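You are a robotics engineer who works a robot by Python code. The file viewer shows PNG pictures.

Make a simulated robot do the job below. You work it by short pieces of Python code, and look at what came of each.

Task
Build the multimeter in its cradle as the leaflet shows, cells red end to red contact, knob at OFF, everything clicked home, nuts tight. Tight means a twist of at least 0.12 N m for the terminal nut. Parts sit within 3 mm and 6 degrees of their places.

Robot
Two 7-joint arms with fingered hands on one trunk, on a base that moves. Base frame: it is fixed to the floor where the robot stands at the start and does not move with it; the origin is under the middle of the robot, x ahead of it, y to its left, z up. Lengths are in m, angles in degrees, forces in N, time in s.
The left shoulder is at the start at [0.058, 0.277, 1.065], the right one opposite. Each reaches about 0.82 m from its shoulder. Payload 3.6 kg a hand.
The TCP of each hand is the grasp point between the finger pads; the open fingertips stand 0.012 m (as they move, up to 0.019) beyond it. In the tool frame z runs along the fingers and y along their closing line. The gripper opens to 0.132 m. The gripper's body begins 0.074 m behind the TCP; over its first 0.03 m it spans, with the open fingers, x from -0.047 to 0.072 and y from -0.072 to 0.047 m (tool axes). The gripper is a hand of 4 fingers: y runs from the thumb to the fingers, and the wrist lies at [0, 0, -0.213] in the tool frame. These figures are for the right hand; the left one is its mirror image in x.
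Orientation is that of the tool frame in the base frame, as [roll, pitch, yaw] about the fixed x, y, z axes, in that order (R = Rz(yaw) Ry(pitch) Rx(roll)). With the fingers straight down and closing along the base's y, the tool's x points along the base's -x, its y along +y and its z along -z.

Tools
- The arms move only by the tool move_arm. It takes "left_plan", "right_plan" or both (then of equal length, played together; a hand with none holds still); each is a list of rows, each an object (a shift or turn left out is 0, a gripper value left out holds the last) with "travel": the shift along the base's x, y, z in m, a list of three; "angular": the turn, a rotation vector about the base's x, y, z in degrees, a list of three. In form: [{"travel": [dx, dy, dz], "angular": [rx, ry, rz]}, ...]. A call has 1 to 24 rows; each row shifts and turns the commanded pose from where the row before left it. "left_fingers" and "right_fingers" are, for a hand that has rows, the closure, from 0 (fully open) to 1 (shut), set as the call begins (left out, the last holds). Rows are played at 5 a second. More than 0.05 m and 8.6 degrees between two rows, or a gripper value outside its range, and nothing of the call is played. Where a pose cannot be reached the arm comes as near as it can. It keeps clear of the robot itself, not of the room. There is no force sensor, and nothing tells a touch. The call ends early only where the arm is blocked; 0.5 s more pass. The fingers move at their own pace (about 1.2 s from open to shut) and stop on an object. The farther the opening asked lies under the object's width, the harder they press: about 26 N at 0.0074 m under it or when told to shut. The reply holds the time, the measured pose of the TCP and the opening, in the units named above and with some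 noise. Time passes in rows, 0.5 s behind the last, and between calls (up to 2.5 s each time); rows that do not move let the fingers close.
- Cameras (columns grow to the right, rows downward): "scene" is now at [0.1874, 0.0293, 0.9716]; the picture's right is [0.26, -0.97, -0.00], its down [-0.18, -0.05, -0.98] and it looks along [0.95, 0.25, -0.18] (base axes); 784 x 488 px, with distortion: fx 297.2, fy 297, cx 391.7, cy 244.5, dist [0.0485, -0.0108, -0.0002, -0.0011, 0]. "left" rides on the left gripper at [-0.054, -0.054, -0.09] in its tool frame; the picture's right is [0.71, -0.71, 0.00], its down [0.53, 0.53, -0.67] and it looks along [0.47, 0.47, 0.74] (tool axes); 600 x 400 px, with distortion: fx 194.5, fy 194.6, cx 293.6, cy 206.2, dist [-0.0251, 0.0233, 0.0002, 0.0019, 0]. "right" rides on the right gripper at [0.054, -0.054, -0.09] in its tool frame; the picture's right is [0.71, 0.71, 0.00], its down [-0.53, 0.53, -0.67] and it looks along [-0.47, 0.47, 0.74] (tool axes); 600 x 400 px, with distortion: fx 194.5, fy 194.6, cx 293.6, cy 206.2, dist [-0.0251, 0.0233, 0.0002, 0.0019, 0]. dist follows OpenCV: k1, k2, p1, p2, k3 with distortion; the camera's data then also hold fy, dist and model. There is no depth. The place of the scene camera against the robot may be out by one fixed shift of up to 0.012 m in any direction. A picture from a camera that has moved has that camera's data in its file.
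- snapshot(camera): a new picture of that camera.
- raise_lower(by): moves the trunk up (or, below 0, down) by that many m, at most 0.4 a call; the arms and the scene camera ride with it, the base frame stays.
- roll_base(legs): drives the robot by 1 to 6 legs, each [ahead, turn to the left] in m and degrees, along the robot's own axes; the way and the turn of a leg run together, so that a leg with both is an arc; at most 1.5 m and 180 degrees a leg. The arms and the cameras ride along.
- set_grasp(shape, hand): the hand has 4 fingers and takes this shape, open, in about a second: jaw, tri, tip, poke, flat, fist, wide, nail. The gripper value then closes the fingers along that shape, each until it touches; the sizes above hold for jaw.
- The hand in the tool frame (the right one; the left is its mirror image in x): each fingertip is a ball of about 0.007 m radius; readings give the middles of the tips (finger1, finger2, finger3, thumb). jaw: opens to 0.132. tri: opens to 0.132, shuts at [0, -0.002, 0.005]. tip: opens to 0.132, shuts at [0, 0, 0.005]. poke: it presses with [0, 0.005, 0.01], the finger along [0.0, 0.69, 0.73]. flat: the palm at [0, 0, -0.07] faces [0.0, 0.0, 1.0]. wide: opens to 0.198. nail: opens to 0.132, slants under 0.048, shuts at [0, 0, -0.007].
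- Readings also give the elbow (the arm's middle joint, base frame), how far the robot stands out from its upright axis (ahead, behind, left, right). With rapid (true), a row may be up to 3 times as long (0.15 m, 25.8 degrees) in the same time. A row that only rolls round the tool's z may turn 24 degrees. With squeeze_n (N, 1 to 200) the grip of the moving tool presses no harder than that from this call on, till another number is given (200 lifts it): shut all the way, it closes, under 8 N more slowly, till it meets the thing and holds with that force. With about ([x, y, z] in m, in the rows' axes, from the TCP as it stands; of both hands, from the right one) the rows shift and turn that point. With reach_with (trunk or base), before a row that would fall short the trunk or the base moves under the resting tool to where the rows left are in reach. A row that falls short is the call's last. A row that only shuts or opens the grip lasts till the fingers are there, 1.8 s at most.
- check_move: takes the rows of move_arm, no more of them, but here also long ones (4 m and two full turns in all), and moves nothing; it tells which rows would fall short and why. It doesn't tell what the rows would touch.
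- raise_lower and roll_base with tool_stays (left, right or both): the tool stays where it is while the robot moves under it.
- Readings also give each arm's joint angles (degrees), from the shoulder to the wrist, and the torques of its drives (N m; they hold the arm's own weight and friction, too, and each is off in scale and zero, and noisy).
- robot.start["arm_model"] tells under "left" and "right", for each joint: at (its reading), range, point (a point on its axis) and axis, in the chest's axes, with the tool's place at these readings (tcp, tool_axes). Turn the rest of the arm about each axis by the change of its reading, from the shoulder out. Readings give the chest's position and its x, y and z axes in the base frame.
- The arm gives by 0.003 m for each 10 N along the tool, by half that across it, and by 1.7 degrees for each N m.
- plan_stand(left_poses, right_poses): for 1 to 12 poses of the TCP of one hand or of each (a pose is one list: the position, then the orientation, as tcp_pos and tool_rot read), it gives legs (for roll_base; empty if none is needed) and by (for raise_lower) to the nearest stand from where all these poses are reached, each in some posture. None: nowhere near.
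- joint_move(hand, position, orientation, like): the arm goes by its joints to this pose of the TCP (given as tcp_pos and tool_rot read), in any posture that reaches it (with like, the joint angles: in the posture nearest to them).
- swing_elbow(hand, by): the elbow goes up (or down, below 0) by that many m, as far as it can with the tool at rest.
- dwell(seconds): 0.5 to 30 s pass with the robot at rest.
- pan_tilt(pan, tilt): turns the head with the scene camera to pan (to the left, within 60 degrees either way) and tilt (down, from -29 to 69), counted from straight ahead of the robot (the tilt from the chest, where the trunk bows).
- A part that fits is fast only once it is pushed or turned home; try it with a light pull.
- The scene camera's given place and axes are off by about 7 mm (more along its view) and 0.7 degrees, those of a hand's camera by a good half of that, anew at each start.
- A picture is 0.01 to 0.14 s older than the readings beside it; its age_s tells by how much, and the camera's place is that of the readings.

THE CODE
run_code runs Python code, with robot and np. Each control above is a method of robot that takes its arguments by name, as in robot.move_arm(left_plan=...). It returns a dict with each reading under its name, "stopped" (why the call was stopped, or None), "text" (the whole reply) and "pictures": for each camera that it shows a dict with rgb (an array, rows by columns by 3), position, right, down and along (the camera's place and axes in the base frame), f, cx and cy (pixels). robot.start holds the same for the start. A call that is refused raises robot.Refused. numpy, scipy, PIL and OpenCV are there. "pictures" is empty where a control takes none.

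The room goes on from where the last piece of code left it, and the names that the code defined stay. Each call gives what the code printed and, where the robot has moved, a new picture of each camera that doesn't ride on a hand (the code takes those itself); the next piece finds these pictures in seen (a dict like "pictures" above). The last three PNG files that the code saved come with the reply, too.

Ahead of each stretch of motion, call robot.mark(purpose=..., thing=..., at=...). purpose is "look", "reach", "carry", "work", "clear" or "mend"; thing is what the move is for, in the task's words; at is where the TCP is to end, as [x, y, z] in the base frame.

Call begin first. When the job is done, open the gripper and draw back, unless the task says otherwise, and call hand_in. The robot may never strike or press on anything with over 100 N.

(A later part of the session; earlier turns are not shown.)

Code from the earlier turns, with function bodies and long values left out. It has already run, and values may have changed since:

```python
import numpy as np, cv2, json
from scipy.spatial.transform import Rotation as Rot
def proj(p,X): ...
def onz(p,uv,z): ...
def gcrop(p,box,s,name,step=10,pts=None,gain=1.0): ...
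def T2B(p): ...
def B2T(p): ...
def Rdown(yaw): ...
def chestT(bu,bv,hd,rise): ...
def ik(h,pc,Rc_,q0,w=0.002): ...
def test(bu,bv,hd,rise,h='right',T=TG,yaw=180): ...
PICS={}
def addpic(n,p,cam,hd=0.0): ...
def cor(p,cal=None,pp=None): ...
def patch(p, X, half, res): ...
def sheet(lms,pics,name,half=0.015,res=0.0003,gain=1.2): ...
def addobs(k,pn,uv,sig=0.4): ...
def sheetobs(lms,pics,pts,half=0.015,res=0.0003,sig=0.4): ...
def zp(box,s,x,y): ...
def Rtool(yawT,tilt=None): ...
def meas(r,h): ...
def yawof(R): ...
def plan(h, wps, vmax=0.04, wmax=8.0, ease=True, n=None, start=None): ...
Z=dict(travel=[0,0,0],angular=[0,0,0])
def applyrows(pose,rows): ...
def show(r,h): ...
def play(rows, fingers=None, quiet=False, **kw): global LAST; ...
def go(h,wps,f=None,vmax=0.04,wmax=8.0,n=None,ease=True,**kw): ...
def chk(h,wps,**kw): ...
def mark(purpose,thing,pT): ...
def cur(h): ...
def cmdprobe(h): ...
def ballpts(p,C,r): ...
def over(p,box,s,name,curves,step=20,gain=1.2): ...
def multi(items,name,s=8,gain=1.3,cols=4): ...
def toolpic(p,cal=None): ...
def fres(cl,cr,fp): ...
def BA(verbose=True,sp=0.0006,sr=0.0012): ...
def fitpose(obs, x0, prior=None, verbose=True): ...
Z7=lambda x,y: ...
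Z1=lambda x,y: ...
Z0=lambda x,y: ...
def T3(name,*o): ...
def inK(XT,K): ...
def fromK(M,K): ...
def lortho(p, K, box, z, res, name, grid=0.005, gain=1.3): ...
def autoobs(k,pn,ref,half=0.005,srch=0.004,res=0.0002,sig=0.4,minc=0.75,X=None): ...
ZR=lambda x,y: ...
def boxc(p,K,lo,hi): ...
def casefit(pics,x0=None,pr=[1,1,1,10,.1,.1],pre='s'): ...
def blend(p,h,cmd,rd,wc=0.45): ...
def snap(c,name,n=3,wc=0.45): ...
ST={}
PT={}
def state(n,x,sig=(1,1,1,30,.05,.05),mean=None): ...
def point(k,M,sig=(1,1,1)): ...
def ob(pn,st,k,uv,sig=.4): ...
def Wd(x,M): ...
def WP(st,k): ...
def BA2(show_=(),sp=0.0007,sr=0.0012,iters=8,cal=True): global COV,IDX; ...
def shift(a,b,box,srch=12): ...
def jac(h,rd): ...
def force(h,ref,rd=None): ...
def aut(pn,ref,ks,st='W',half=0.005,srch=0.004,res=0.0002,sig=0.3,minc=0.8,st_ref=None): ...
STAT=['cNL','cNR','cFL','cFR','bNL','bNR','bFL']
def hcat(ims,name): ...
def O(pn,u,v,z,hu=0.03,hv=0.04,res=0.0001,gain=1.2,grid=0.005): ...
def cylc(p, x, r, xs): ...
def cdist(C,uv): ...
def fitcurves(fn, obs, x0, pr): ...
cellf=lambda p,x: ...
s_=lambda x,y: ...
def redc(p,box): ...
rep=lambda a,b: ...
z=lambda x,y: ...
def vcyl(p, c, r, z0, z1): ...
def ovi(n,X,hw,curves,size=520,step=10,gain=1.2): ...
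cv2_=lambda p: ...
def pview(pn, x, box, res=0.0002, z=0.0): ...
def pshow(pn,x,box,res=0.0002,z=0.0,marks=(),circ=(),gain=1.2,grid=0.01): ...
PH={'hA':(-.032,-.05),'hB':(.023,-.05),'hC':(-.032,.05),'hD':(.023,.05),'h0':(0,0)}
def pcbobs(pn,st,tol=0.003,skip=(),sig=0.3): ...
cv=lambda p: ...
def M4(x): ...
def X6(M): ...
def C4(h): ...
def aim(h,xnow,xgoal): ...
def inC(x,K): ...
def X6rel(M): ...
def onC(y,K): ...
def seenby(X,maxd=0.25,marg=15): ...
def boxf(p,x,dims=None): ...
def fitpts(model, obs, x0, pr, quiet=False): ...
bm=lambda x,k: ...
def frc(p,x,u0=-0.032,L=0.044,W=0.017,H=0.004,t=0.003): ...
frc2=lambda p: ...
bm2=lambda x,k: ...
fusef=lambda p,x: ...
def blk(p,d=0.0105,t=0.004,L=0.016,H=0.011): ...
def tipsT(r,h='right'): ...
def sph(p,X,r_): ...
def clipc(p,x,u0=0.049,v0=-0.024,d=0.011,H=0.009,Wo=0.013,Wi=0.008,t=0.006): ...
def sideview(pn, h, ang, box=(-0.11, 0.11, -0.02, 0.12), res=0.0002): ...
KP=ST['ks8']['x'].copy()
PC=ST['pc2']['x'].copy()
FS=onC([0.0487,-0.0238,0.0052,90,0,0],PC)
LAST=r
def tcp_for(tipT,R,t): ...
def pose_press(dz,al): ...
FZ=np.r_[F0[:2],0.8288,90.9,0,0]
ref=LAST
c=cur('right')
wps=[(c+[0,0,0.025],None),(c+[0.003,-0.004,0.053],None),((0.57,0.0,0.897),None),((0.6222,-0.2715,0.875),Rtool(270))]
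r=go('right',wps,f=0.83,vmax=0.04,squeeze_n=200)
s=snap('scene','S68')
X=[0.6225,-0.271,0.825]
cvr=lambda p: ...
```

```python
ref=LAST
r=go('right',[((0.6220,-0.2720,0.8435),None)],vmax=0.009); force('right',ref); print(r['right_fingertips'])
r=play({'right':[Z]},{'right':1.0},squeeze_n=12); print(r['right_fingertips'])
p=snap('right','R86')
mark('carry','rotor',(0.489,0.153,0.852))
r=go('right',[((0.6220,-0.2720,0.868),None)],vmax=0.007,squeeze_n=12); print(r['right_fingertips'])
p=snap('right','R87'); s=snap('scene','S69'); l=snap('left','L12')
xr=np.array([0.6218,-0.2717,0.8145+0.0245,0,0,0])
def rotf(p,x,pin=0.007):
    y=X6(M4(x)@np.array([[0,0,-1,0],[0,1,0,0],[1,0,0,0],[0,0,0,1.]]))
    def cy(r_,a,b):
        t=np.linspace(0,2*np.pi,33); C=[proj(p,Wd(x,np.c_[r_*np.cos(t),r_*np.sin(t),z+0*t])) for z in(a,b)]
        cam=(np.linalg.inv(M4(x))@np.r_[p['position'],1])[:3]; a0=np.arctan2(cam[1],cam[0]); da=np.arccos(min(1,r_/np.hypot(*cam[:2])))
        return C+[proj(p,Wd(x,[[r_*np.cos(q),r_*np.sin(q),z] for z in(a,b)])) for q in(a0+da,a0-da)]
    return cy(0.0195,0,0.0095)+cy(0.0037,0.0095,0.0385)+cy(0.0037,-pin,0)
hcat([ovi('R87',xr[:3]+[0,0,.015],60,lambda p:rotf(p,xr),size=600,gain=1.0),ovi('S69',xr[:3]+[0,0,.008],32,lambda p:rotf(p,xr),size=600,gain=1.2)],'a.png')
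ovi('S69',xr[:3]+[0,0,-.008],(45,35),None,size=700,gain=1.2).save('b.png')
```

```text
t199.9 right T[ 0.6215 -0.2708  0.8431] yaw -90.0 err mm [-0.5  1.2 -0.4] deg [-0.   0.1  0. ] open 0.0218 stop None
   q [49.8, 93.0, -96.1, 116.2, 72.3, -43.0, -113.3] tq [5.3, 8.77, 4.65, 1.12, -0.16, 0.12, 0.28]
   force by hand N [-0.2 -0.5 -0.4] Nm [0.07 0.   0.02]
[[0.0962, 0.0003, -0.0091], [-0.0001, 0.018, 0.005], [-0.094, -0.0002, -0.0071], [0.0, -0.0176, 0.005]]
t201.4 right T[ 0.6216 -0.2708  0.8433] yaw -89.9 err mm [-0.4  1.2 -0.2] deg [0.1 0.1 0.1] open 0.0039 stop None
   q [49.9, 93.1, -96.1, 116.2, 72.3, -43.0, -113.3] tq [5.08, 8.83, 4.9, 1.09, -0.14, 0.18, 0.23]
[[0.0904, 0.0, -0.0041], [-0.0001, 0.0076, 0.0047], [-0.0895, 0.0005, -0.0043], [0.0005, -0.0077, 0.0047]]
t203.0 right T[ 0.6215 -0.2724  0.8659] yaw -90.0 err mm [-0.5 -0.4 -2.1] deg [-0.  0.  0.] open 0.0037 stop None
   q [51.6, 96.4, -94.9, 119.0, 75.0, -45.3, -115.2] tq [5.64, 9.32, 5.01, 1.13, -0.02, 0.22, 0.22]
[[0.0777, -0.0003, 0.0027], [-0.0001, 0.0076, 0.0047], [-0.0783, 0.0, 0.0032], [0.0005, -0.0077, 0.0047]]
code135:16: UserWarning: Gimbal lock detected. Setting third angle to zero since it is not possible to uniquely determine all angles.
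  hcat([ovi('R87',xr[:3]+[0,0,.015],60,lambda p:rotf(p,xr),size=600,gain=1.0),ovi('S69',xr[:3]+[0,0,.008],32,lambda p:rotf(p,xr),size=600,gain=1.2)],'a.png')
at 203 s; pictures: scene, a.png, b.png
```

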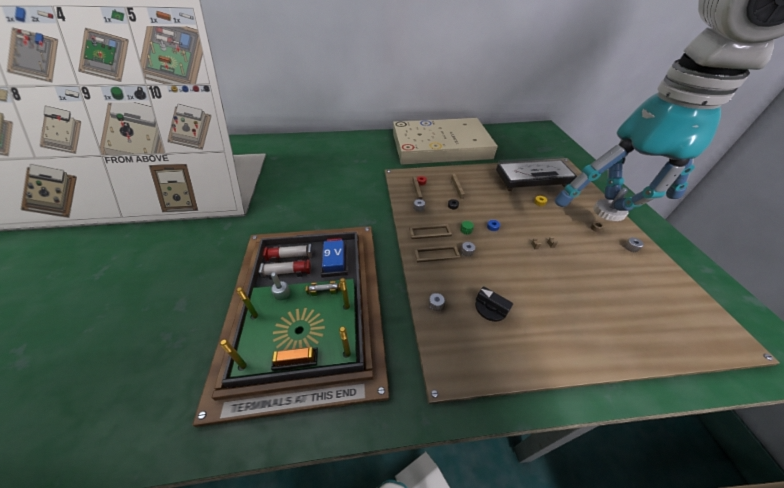

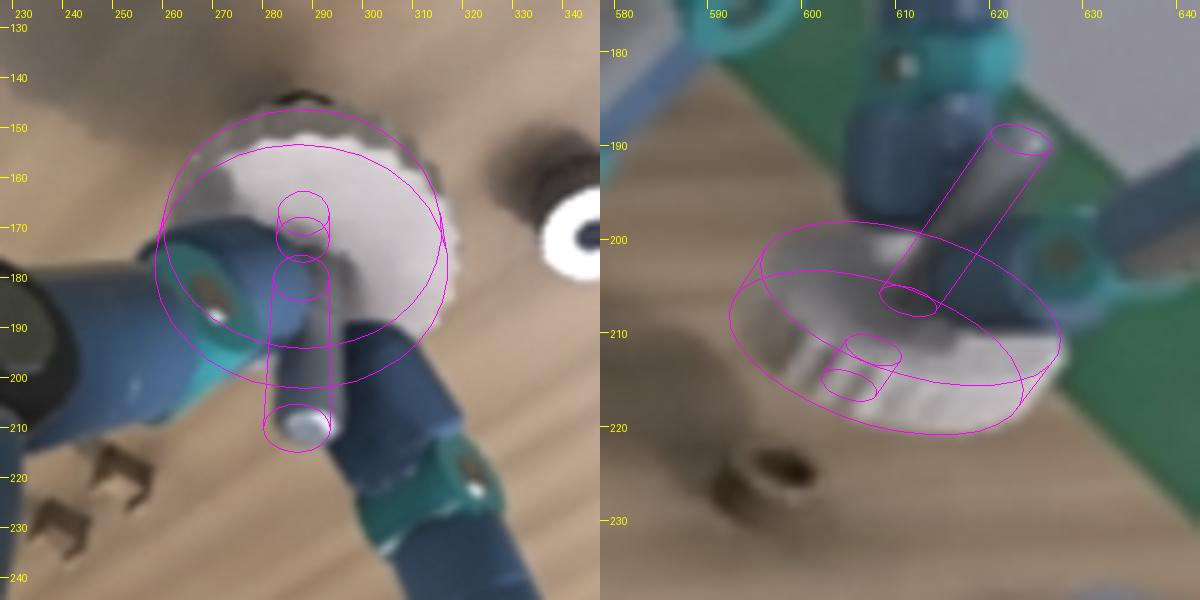

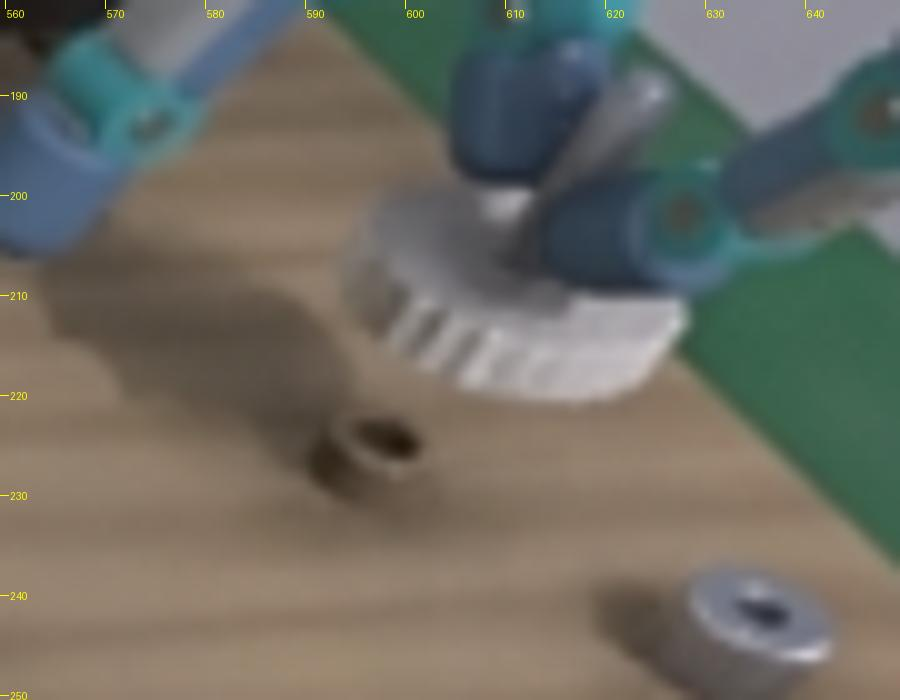

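```python
def rotf(p,x,pin=0.007):
    return cyf(p,x,0.0195,0,0.0095)+cyf(p,x,0.0035,0.0095,0.0385)+cyf(p,x,0.0035,-pin,0)
def cyf(p,x,r_,a,b):
    t=np.linspace(0,2*np.pi,49); C=[proj(p,Wd(x,np.c_[r_*np.cos(t),r_*np.sin(t),z+0*t])) for z in(a,b)]
    cam=(np.linalg.inv(M4(x))@np.r_[p['position'],1])[:3]; a0=np.arctan2(cam[1],cam[0]); da=np.arccos(min(1,r_/np.hypot(*cam[:2])))
    return C+[proj(p,Wd(x,[[r_*np.cos(q),r_*np.sin(q),z] for z in(a,b)])) for q in(a0+da,a0-da)]
state('ks9',KP.copy(),(.003,.003,.0005,2,.05,.05)); print(aut('S68','S18',['p+1','A','B','C','D'],'ks9',st_ref='ks3',half=.004))
state('pc4',PC,(.003,.003,.0006,1,.1,.1),mean=onC([-0.049,0,0.0116,0,0,0],KP)); ob('S68','pc4','h0',(297.7,328.5),.3)
BA2(['ks9','pc4']); KP=ST['ks9']['x'].copy(); PC=ST['pc4']['x'].copy(); print(inC(PC,KP))
xh=xr+[-0.0004,-0.0005,-0.0005,0,0,0]; rel=np.linalg.inv(C4('right'))@M4(xh)
g=np.r_[PC[:2],PC[2]+0.015,0.7,0,0]; pT,R=aim('right',xh,g); print(pT,yawof(R))
wps=[((0.61,-0.22,0.895),None),((0.52,0.05,0.92),R),(pT+[0,-0.004,0.045],None),(pT,None)]
r=go('right',wps,vmax=0.036,squeeze_n=12); print(r['right_fingertips'])
p=snap('right','R88'); s=snap('scene','S70'); l=snap('left','L13')
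x1=X6(C4('right')@rel)
hcat([ovi('R88',x1[:3]+[0,0,.01],60,lambda p:rotf(p,x1),size=600,gain=1.3),ovi('S70',x1[:3]+[0,0,.008],36,lambda p:rotf(p,x1),size=600,gain=1.3)],'a.png')
hcat([pshow('R88',PC,(-.045,.07,-.065,.065),0.0002,gain=1.4,circ=[(*m,.004) for m in PH.values()]),ovi('L13',x1[:3],25,lambda p:rotf(p,x1),size=575,gain=1.3)],'b.png')
```

```text
{'A': [0.4, 0.0], 'B': [0.3, -0.2], 'C': [0.4, -0.1], 'D': [0.4, -0.2]}
state ks9 [0.5384 0.1521 0.8106] [ 0.55 -0.02  0.05] +- [0.4 0.4 0.4] [0.18 0.05 0.05]
state pc4 [0.4885 0.1531 0.8223] [ 0.6  -0.02  0.05] +- [0.6 0.4 0.6] [1.  0.1 0.1]
[-0.0499  0.0014  0.0116  0.0489  0.002  -0.0001]
[0.4891 0.1533 0.8668] -89.30000000000003
t206.7 right T[0.4892 0.1557 0.8674] yaw -88.9 err mm [0.1 2.4 0.6] deg [0.3 0.1 0.4] open 0.0037 stop None
   q [69.7, 23.8, -87.6, 102.0, 68.4, -76.7, -61.1] tq [11.27, 3.45, 6.61, 1.92, -0.09, 0.26, 0.2]
[[0.0777, -0.0003, 0.0027], [-0.0001, 0.0076, 0.0047], [-0.0783, 0.0, 0.0032], [0.0005, -0.0077, 0.0047]]
at 207 s; pictures: scene, a.png, b.png
```

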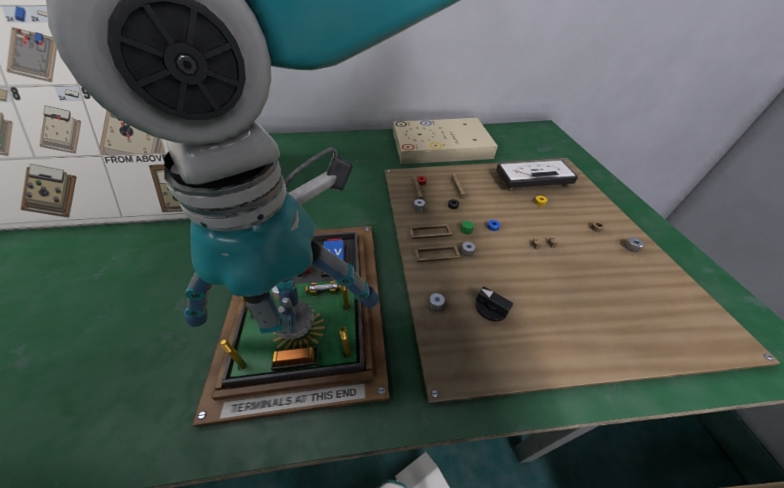

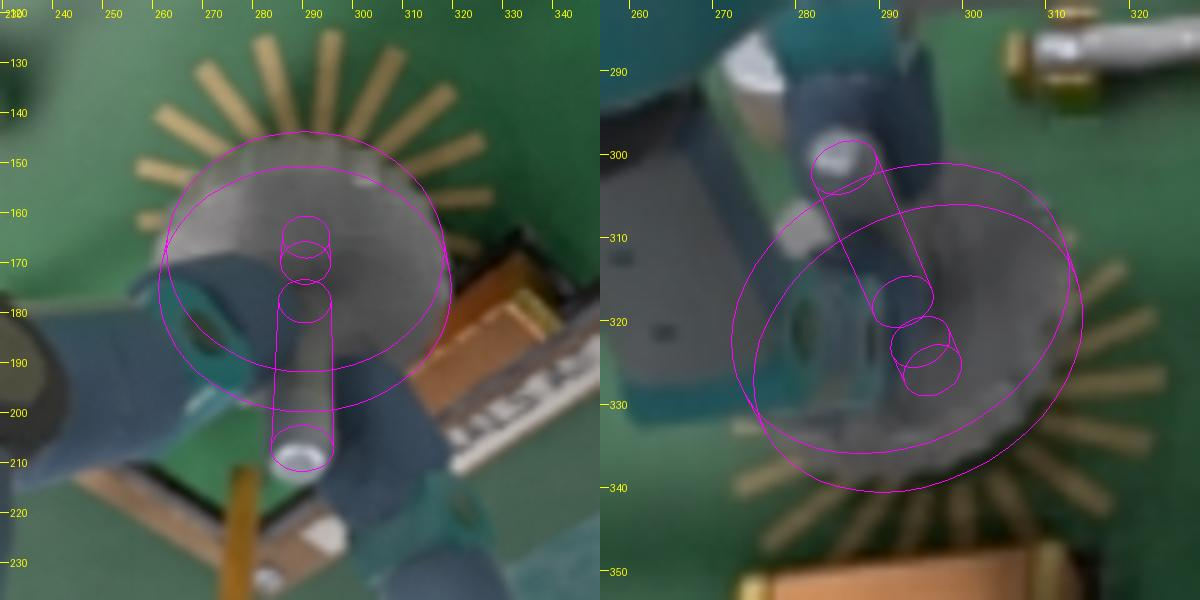

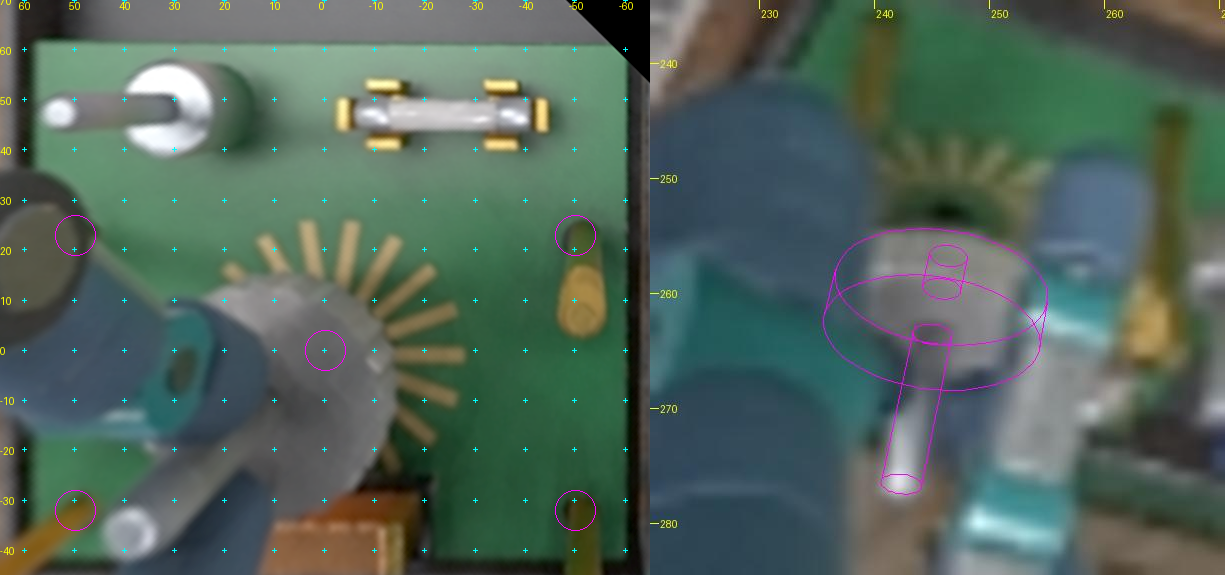

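```python
print(aut('S70','S18',STAT)); print(pcbobs('R88','pc4'))
ims=[ovi(n,B2T(Wd(PC,PT[k]['x'])),hw,lambda p:[proj(p,Wd(PC,[PT[j]['x'] for j in['eNL','eNR','eFR','eFL','eNL']]))],size=300,step=2,gain=1.6) for n,k,hw in [('S70','eNL',7),('S70','eNR',7),('S68','eFR',7),('R88','eFL',9),('R88','eNR',9)]]
hcat(ims,'a.png')
hcat([ovi('R88',x1[:3]+[0,0,.01],45,None,size=700,gain=1.3,step=5),ovi('S70',x1[:3]+[0,0,.012],26,None,size=700,gain=1.6,step=5)],'b.png')
```

```text
{'cNL': [0.0, 0.0], 'cNR': [-0.1, -0.0], 'cFR': [-0.0, 0.0], 'bNL': [-0.1, -0.0], 'bNR': [0.1, -0.3], 'bFL': [0.4, 0.1]}
{}
at 207 s; pictures: a.png, b.png
```

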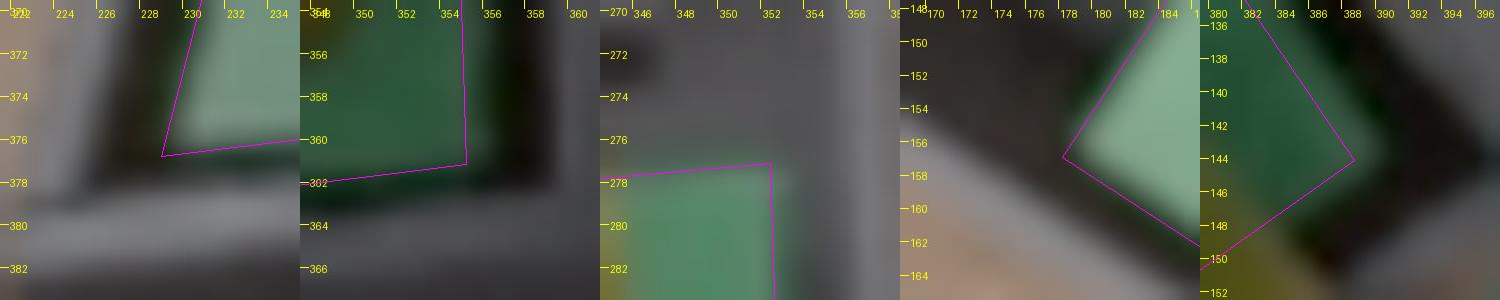

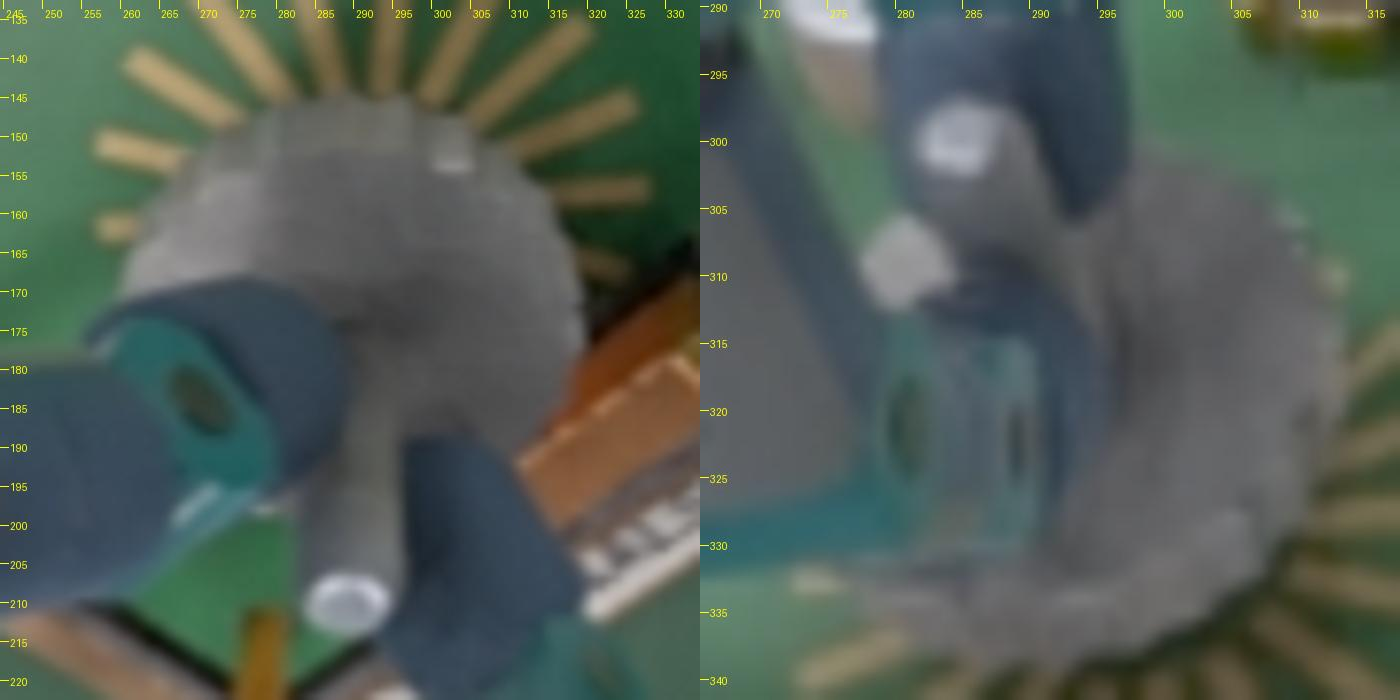

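```python
for n,k,uv in [('S70','eNL',(229.1,376.4)),('S70','eNR',(356.0,360.7)),('S68','eFR',(352.9,277.1)),('R88','eFL',(178.4,156.2)),('R88','eNR',(390.6,143.7))]: ob(n,'pc4',k,uv,.4)
for i,uv in [(17,None)]: pass
# spoke outer ends in R88
for a,uv in [(10,(282.2,124.7)),(-10,(295.8,123.6))]: pass
tips={50:(260.6,139.9),70:(256.8,150.9),-50:(320.3,135.2),-70:(326.3,145.5),-90:(327.8,156.6)}
for a,uv in tips.items():
    print(a,(np.linalg.inv(M4(PC))@np.r_[onz(cor('R88'),uv,PC[2]),1])[:2].round(4))
BA2(['pc4','R88']); PC=ST['pc4']['x'].copy()
obs=[('R88',[0],(293,144.4),.5),('R88',[0],(303.5,147),.5),('R88',[0],(278,146),.5),('R88',[0,1,2,3],(319.6,175),.5),('R88',[0,1,2,3],(259.8,168),.5),('R88',[1],(290,151.5),.7),('R88',[1],(316.8,186.5),.6),
('S70',[0],(290,339.2),.4),('S70',[0],(300,336.8),.4),('S70',[0],(308,329.5),.4),('S70',[0,1],(313.3,315),.4),('S70',[1],(304,302.3),.4),('S70',[1],(298,300.6),.4),('S70',[0],(281,337.3),.4)]
def rotf2(p,x): return rotf(p,x)+[np.array([proj(p,Wd(x,[0,0,0.0385]))]*2)+[[0,0],[1e-3,0]]]
obs+=[('R88',[12],(289.2,209.3),.6),('S70',[12],(285,300),.4)]
xf=fitcurves(rotf2,obs,x1,[.003,.003,.002,.1,2,2]); print(inC(xf,PC))
hcat([ovi('R88',x1[:3]+[0,0,.01],45,lambda p:rotf(p,xf),size=600,gain=1.3),ovi('S70',x1[:3]+[0,0,.008],30,lambda p:rotf(p,xf),size=600,gain=1.3)],'a.png')
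```

```text
50 [0.0261 0.0042]
70 [0.0228 0.0128]
-50 [-0.0011 -0.0281]
-70 [-0.0101 -0.0263]
-90 [-0.0179 -0.0216]
state pc4 [0.4885 0.1527 0.8226] [ 0.54 -0.03  0.07] +- [0.3 0.3 0.4] [0.2 0.1 0.1]
R88 pc4 {'eFL': [0.0, 0.1], 'eNR': [-0.2, -0.0]}
   pp [ 0.02 -0.   -0.  ] [ 0.1  0.4 -0.1]
fit [0.4893 0.1539 0.8384] [ 0.7   0.27 -0.13] [] +- [0.2 0.2 0.2] [0.1 1.4 0.8] res [ 0.3  1.3  0.8  1.6  2.4 -0.2  1.  -0.2  0.1 -2.3  0.3 -2.1 -1.7 -0.3  1.5 -0.6]
[ 0.0008  0.0012  0.0158  0.1645  0.3028 -0.195 ]
at 207 s; pictures: a.png
```

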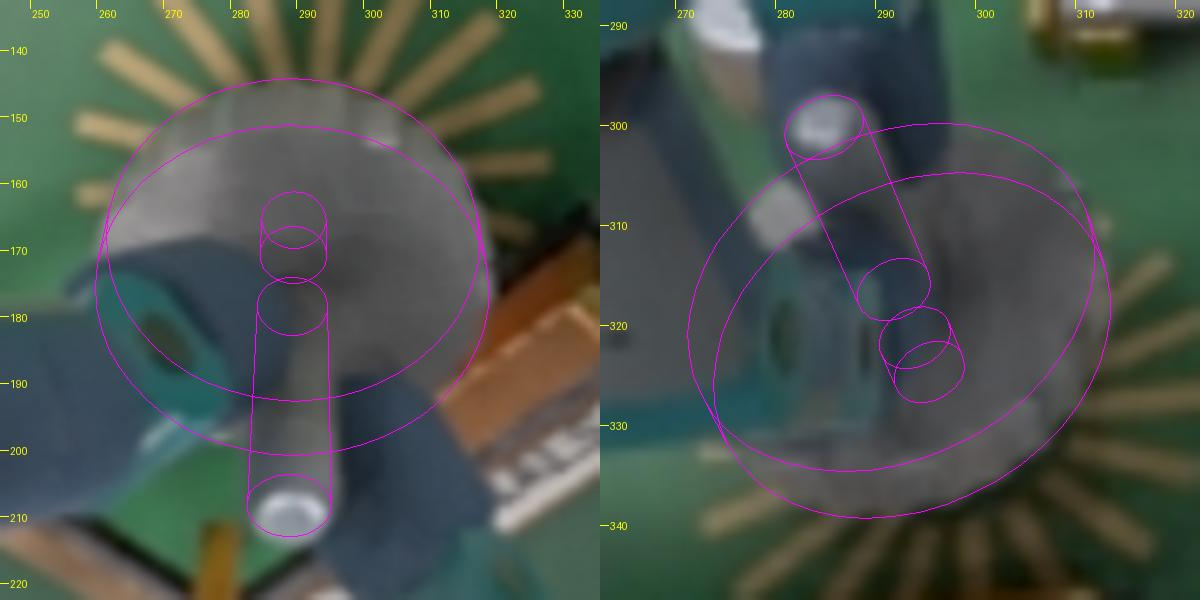

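```python
ref=LAST; c=cur('right'); rel=np.linalg.inv(C4('right'))@M4(xf)
r=go('right',[(c+[-0.0008,-0.0012,-0.004],None),(c+[-0.0008,-0.0013,-0.0145],None)],vmax=0.003,squeeze_n=12); force('right',ref); print(r['right_fingertips'])
p=snap('right','R89'); s=snap('scene','S71'); aut('S71','S18',STAT); BA2()
x1=X6(C4('right')@rel); print(inC(x1,PC))
hcat([ovi('R89',x1[:3]+[0,0,.01],45,lambda p:rotf(p,x1),size=600,gain=1.3),ovi('S71',x1[:3]+[0,0,.008],30,lambda p:rotf(p,x1),size=600,gain=1.3)],'a.png')
```

```text
t208.6 right T[0.4886 0.1517 0.8516] yaw -88.9 err mm [ 0.3 -0.3 -0.7] deg [0.4  0.11 0.4 ] open 0.0037 stop None
   q [68.3, 23.4, -88.7, 101.0, 66.8, -75.4, -61.4] tq [11.07, 3.89, 6.51, 2.14, -0.08, 0.21, 0.24]
   force by hand N [-0.  -0.6  0.1] Nm [ 0.06 -0.01 -0.04]
[[0.0777, -0.0003, 0.0027], [-0.0001, 0.0076, 0.0047], [-0.0783, 0.0, 0.0032], [0.0005, -0.0077, 0.0047]]
[ 0.     -0.0001  0.0013  0.1645  0.3028 -0.195 ]
at 209 s; pictures: scene, a.png
```

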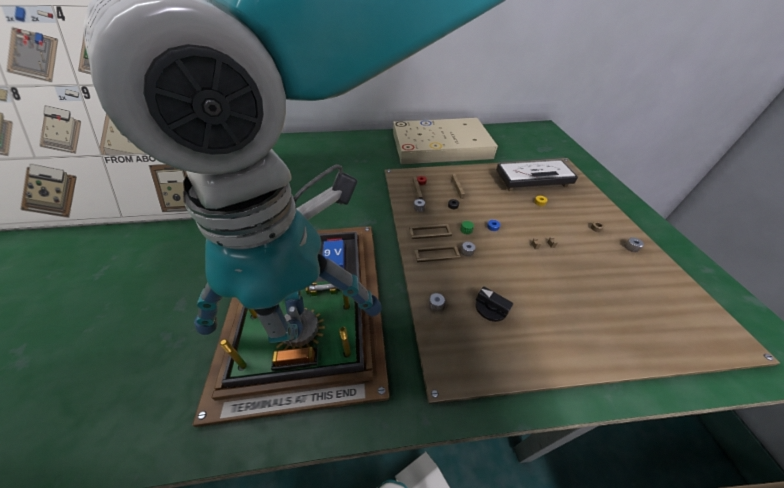

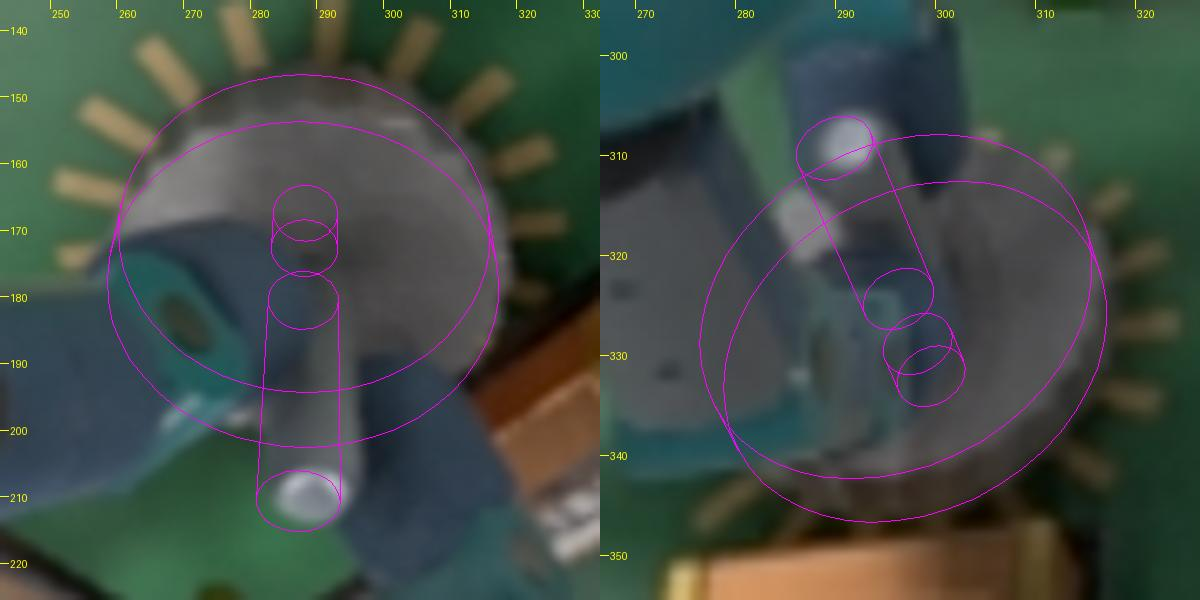

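```python
c=cur('right'); mark('work','rotor',c+[0,0,-0.007])
r=go('right',[(c+[0,-0.0005,-0.0075],None)],n=3,ease=False,squeeze_n=20); force('right',ref); print(r['right_fingertips'])
p=snap('right','R90',wc=0.1); s=snap('scene','S72'); aut('S72','S18',STAT); BA2()
xg=onC([0,0,0,0,0,0],PC)
hcat([ovi('R90',xg[:3]+[0,0,.01],45,lambda p:rotf(p,xg),size=600,gain=1.3),ovi('S72',xg[:3]+[0,0,.008],30,lambda p:rotf(p,xg),size=600,gain=1.3)],'a.png')
# cover pictures so far
X=[0.91,-0.09,0.827]
print(seenby(X,0.5))
```

```text
t209.7 right T[0.4887 0.1538 0.8471] yaw -88.9 err mm [0.4 2.4 2.3] deg [0.5  0.11 0.4 ] open 0.0048 stop None
   q [67.9, 23.1, -88.9, 100.4, 66.4, -75.1, -61.6] tq [9.3, 3.2, 4.17, 1.71, -0.06, 0.19, 0.24]
   force by hand N [-0.8 -0.5 -7. ] Nm [ 0.03 -0.13 -0.03]
[[0.0746, 0.0006, 0.0037], [0.0, 0.0072, 0.0045], [-0.0753, -0.0001, 0.0042], [-0.0001, -0.0071, 0.0047]]
[('R45', np.float64(0.478)), ('R46', np.float64(0.466)), ('R47', np.float64(0.467)), ('R48', np.float64(0.465)), ('R49', np.float64(0.475))]
at 210 s; pictures: scene, a.png
```

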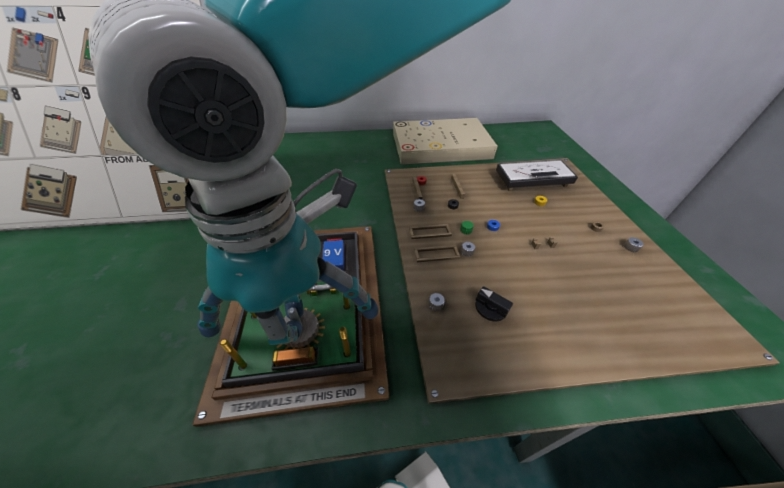

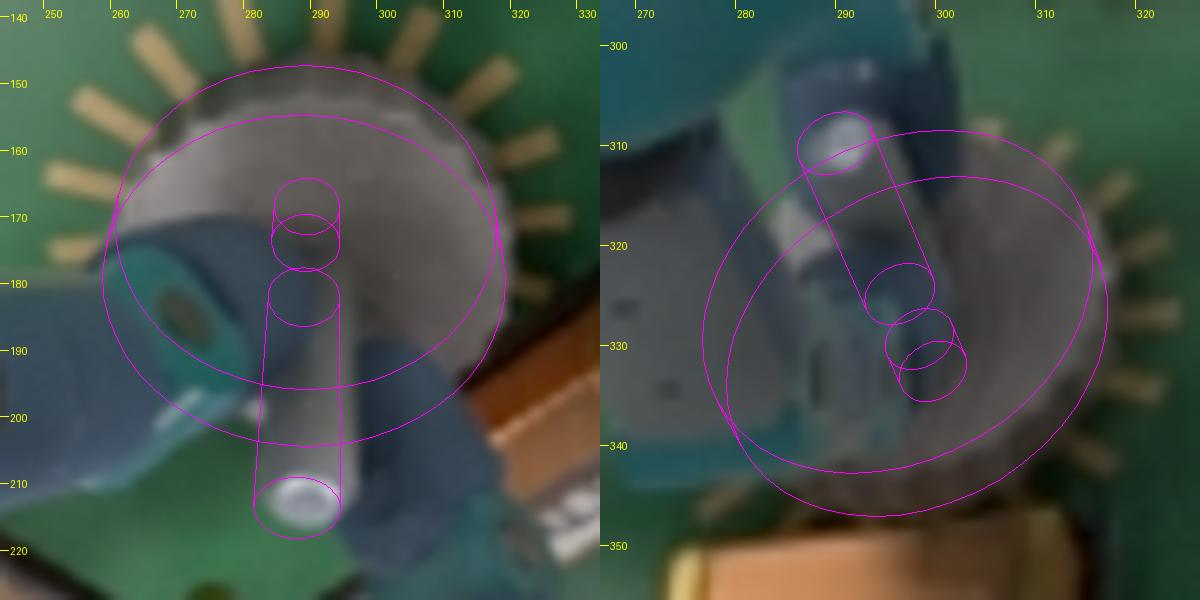

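```python
def pose6(pT,R): return [*T2B(np.array(pT)).round(4).tolist(),*Rot.from_matrix(R).as_euler('xyz',degrees=True).round(1).tolist()]
chk('right',[((0.49,0.15,0.92),None),((0.75,0.0,0.92),-90),((0.911,-0.099,0.88),Rtool(90)),((0.911,-0.099,0.828),None)])
print(robot.plan_stand(right_poses=[pose6((0.911,-0.099,0.828),Rtool(90)),pose6((0.911,-0.099,0.88),Rtool(90)),pose6((0.538,0.152,0.91),Rtool(180)),pose6((0.538,0.152,0.85),Rtool(180))]))
CV=np.array([0.911,-0.099,0.800,-90,0,0])
for n in ['S68','S8','S0']:
    if n in PICS: print(n,B2T(cor(n)['position']))
ovi('S68',CV[:3]+[0,0,.015],(62,32),lambda p:boxf(p,CV,(0.19,0.13,0.027)),size=620).save('a.png')
ovi('S8',CV[:3]+[0,0,.015],(62,32),lambda p:boxf(p,CV,(0.19,0.13,0.027)),size=620).save('b.png')
print(LAST['text'][-700:])
```

```text
right hand would fall short: row 3, 4 (row 3: the arm is stretched; short by 0.018 m and 8.0 degrees; the last pose is in reach with the trunk moved by -0.1 m; with reach_with the robot looks for a place from which the rows are in reach)
right fingertips at the last pose, as now bent (base frame): [[0.902, 0.124, 0.823], [0.922, 0.052, 0.824], [0.927, -0.023, 0.824], [0.908, 0.049, 0.824]]
{'stopped': None, 'text': 'legs: [[0.075, 0.0], [0.0, 15.0]]\nby: -0.1', 'legs': [[0.075, 0.0], [0.0, 15.0]], 'by': -0.1, 'pictures': {}}
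S68 [0.3229 0.0737 1.1127]
S8 [0.3228 0.0737 1.1151]
S0 [0.1807 0.0079 0.9765]
 0.5, -79.6]
right_opening: 0.0048
right_shape: tip
right_fingertips: [[0.0746, 0.0006, 0.0037], [0.0, 0.0072, 0.0045], [-0.0753, -0.0001, 0.0042], [-0.0001, -0.0071, 0.0047]]
right_joint angles: [67.9, 23.1, -88.9, 100.4, 66.4, -75.1, -61.6]
right_joint torques: [9.3, 3.2, 4.17, 1.71, -0.06, 0.19, 0.24]
right_elbow: [0.6083, -0.0025, 1.1451]
right joints allow a turn about the tool's z of: [280.0, -120.0]
trunk travel left (down, up): [-0.523, 0.153]
robot x, y, heading: [0.1582, 0.0683, 34.6]
stands out: [0.499, 0.26, 0.565, 0.374]
chest position: [0.1614, 0.0697, 1.2457]
chest axes: [[0.8218, 0.5698, -0.0074], [-0.5698, 0.8218, -0.0001], [0.006, 0.0043, 1.0]]
head pan, tilt: [-31.9, 46.1]
at 210 s; pictures: scene, a.png, b.png
```

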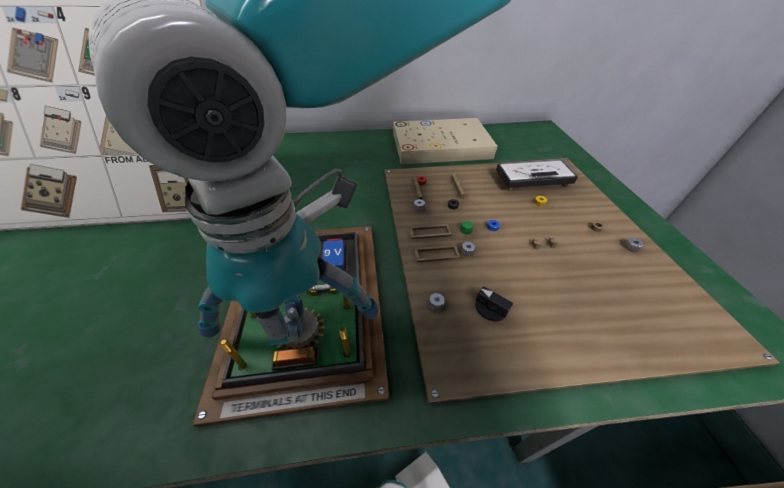

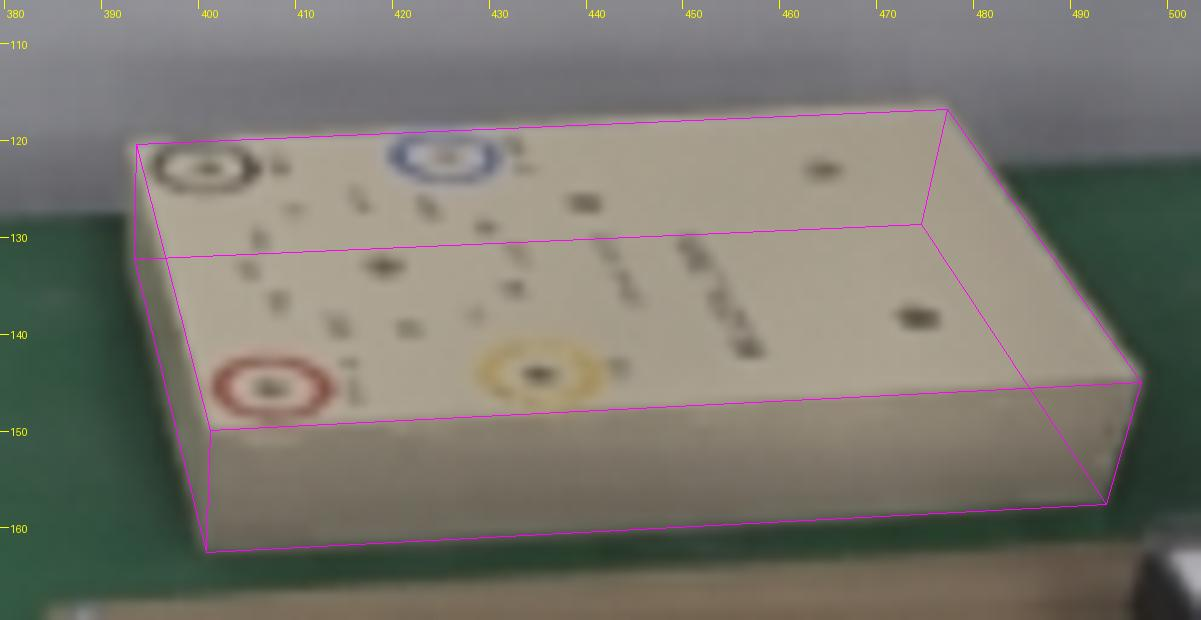

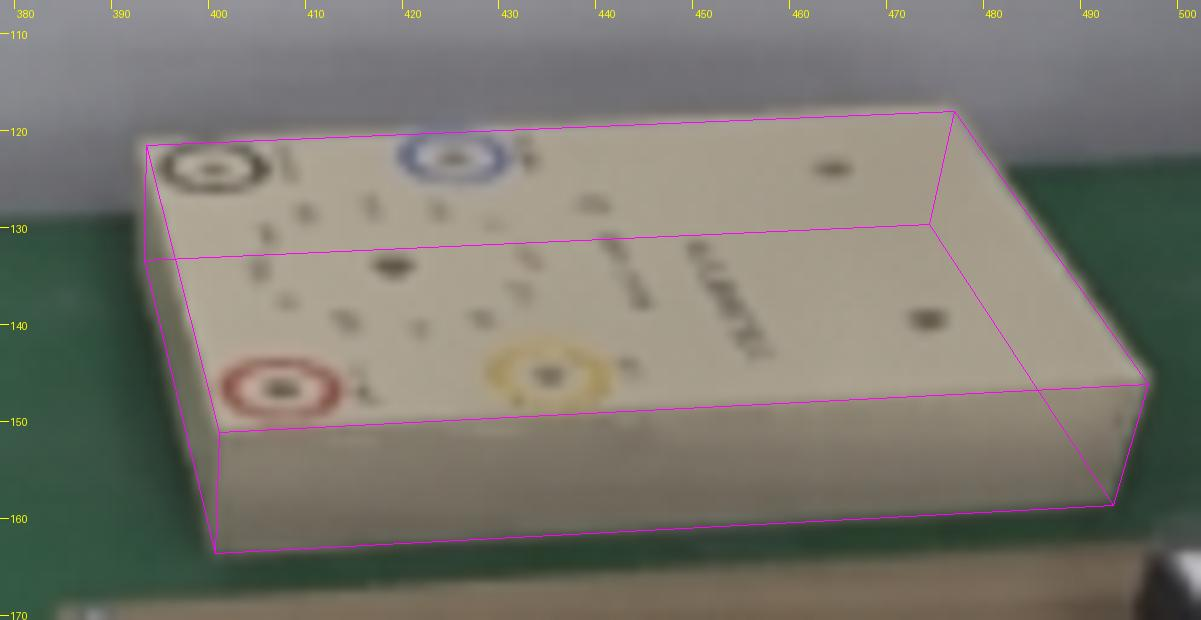

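```python
c=cur('right'); mark('clear','rotor',c+[0,0,0.05])
wps=[(c+[0,0.001,0.03],None),(c+[0.003,0,0.058],None),((0.58,0.09,0.935),-55),((0.78,-0.04,0.965),-85),((0.905,-0.099,0.975),Rtool(90))]
chk('right',wps)
r=play({'right':[Z]},{'right':0.82},squeeze_n=200); print(r['right_fingertips'])
p=snap('right','R91',wc=.2)
hcat([ovi('R91',xg[:3]+[0,0,.01],45,lambda p:rotf(p,xg),size=600,gain=1.3)],'a.png')
```

```text
every row is in reach
right fingertips at the last pose, as now bent (base frame): [[0.896, 0.123, 0.97], [0.916, 0.051, 0.971], [0.921, -0.024, 0.971], [0.902, 0.048, 0.971]]
t211.1 right T[0.4894 0.1531 0.8454] yaw -88.9 err mm [1.1 1.6 0.6] deg [0.4  0.11 0.4 ] open 0.0239 stop None
   q [67.7, 23.0, -89.2, 100.1, 66.2, -74.9, -61.7] tq [11.46, 3.35, 6.19, 2.44, -0.08, 0.18, 0.25]
[[0.0954, 0.0004, -0.0081], [-0.0009, 0.019, 0.0049], [-0.0945, -0.0007, -0.0081], [-0.0003, -0.0181, 0.0055]]
at 211 s; pictures: scene, a.png
```

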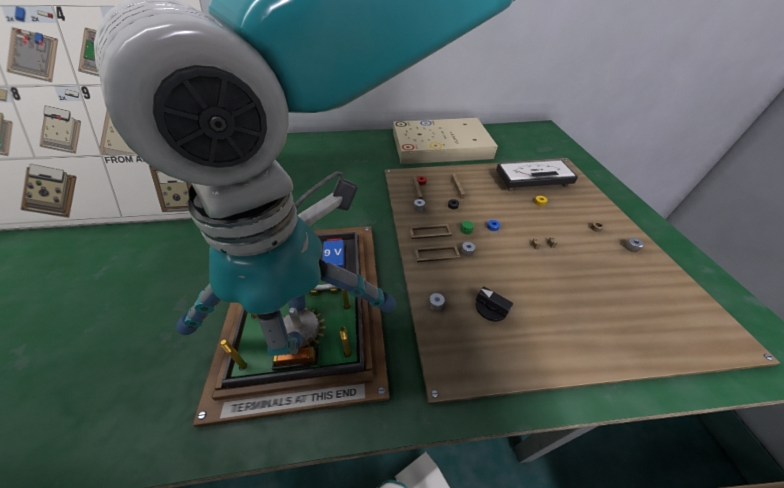

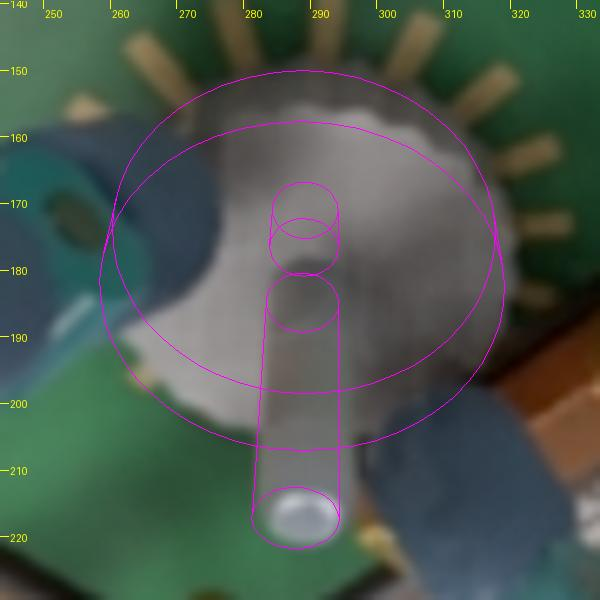

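```python
r=go('right',[(c+[0,0.001,0.03],None),(c+[0.003,0,0.06],None)],vmax=0.025,ease=False,quiet=True)
mark('reach','cover',(0.911,-0.099,0.826))
r=go('right',[((0.58,0.09,0.935),-45),((0.78,-0.04,0.965),-95),((0.905,-0.099,0.975),Rtool(90))],f=0.0,vmax=0.045,wmax=8.4)
s=snap('scene','S73',n=6); p=snap('right','R92'); aut('S73','S18',STAT); BA2()
over(cor('S73'),(195,220,385,400),5,'a.png',rotf(cor('S73'),xg),10,1.3)
over(cor('R92'),(100,0,500,300),3,'b.png',boxf(cor('R92'),CV,(0.19,0.13,0.027)),20,1.0)
```

```text
t217.4 right T[ 0.9051 -0.0985  0.9748] yaw 90.3 err mm [ 0.1  0.5 -0.2] deg [-0.2 -0.1  0.3] open 0.1308 stop None
   q [72.0, 44.7, -64.7, 32.1, 84.6, -84.3, 25.6] tq [15.31, 6.76, 3.93, 1.19, -0.14, 0.28, 0.22]
at 217 s; pictures: scene, a.png, b.png
```

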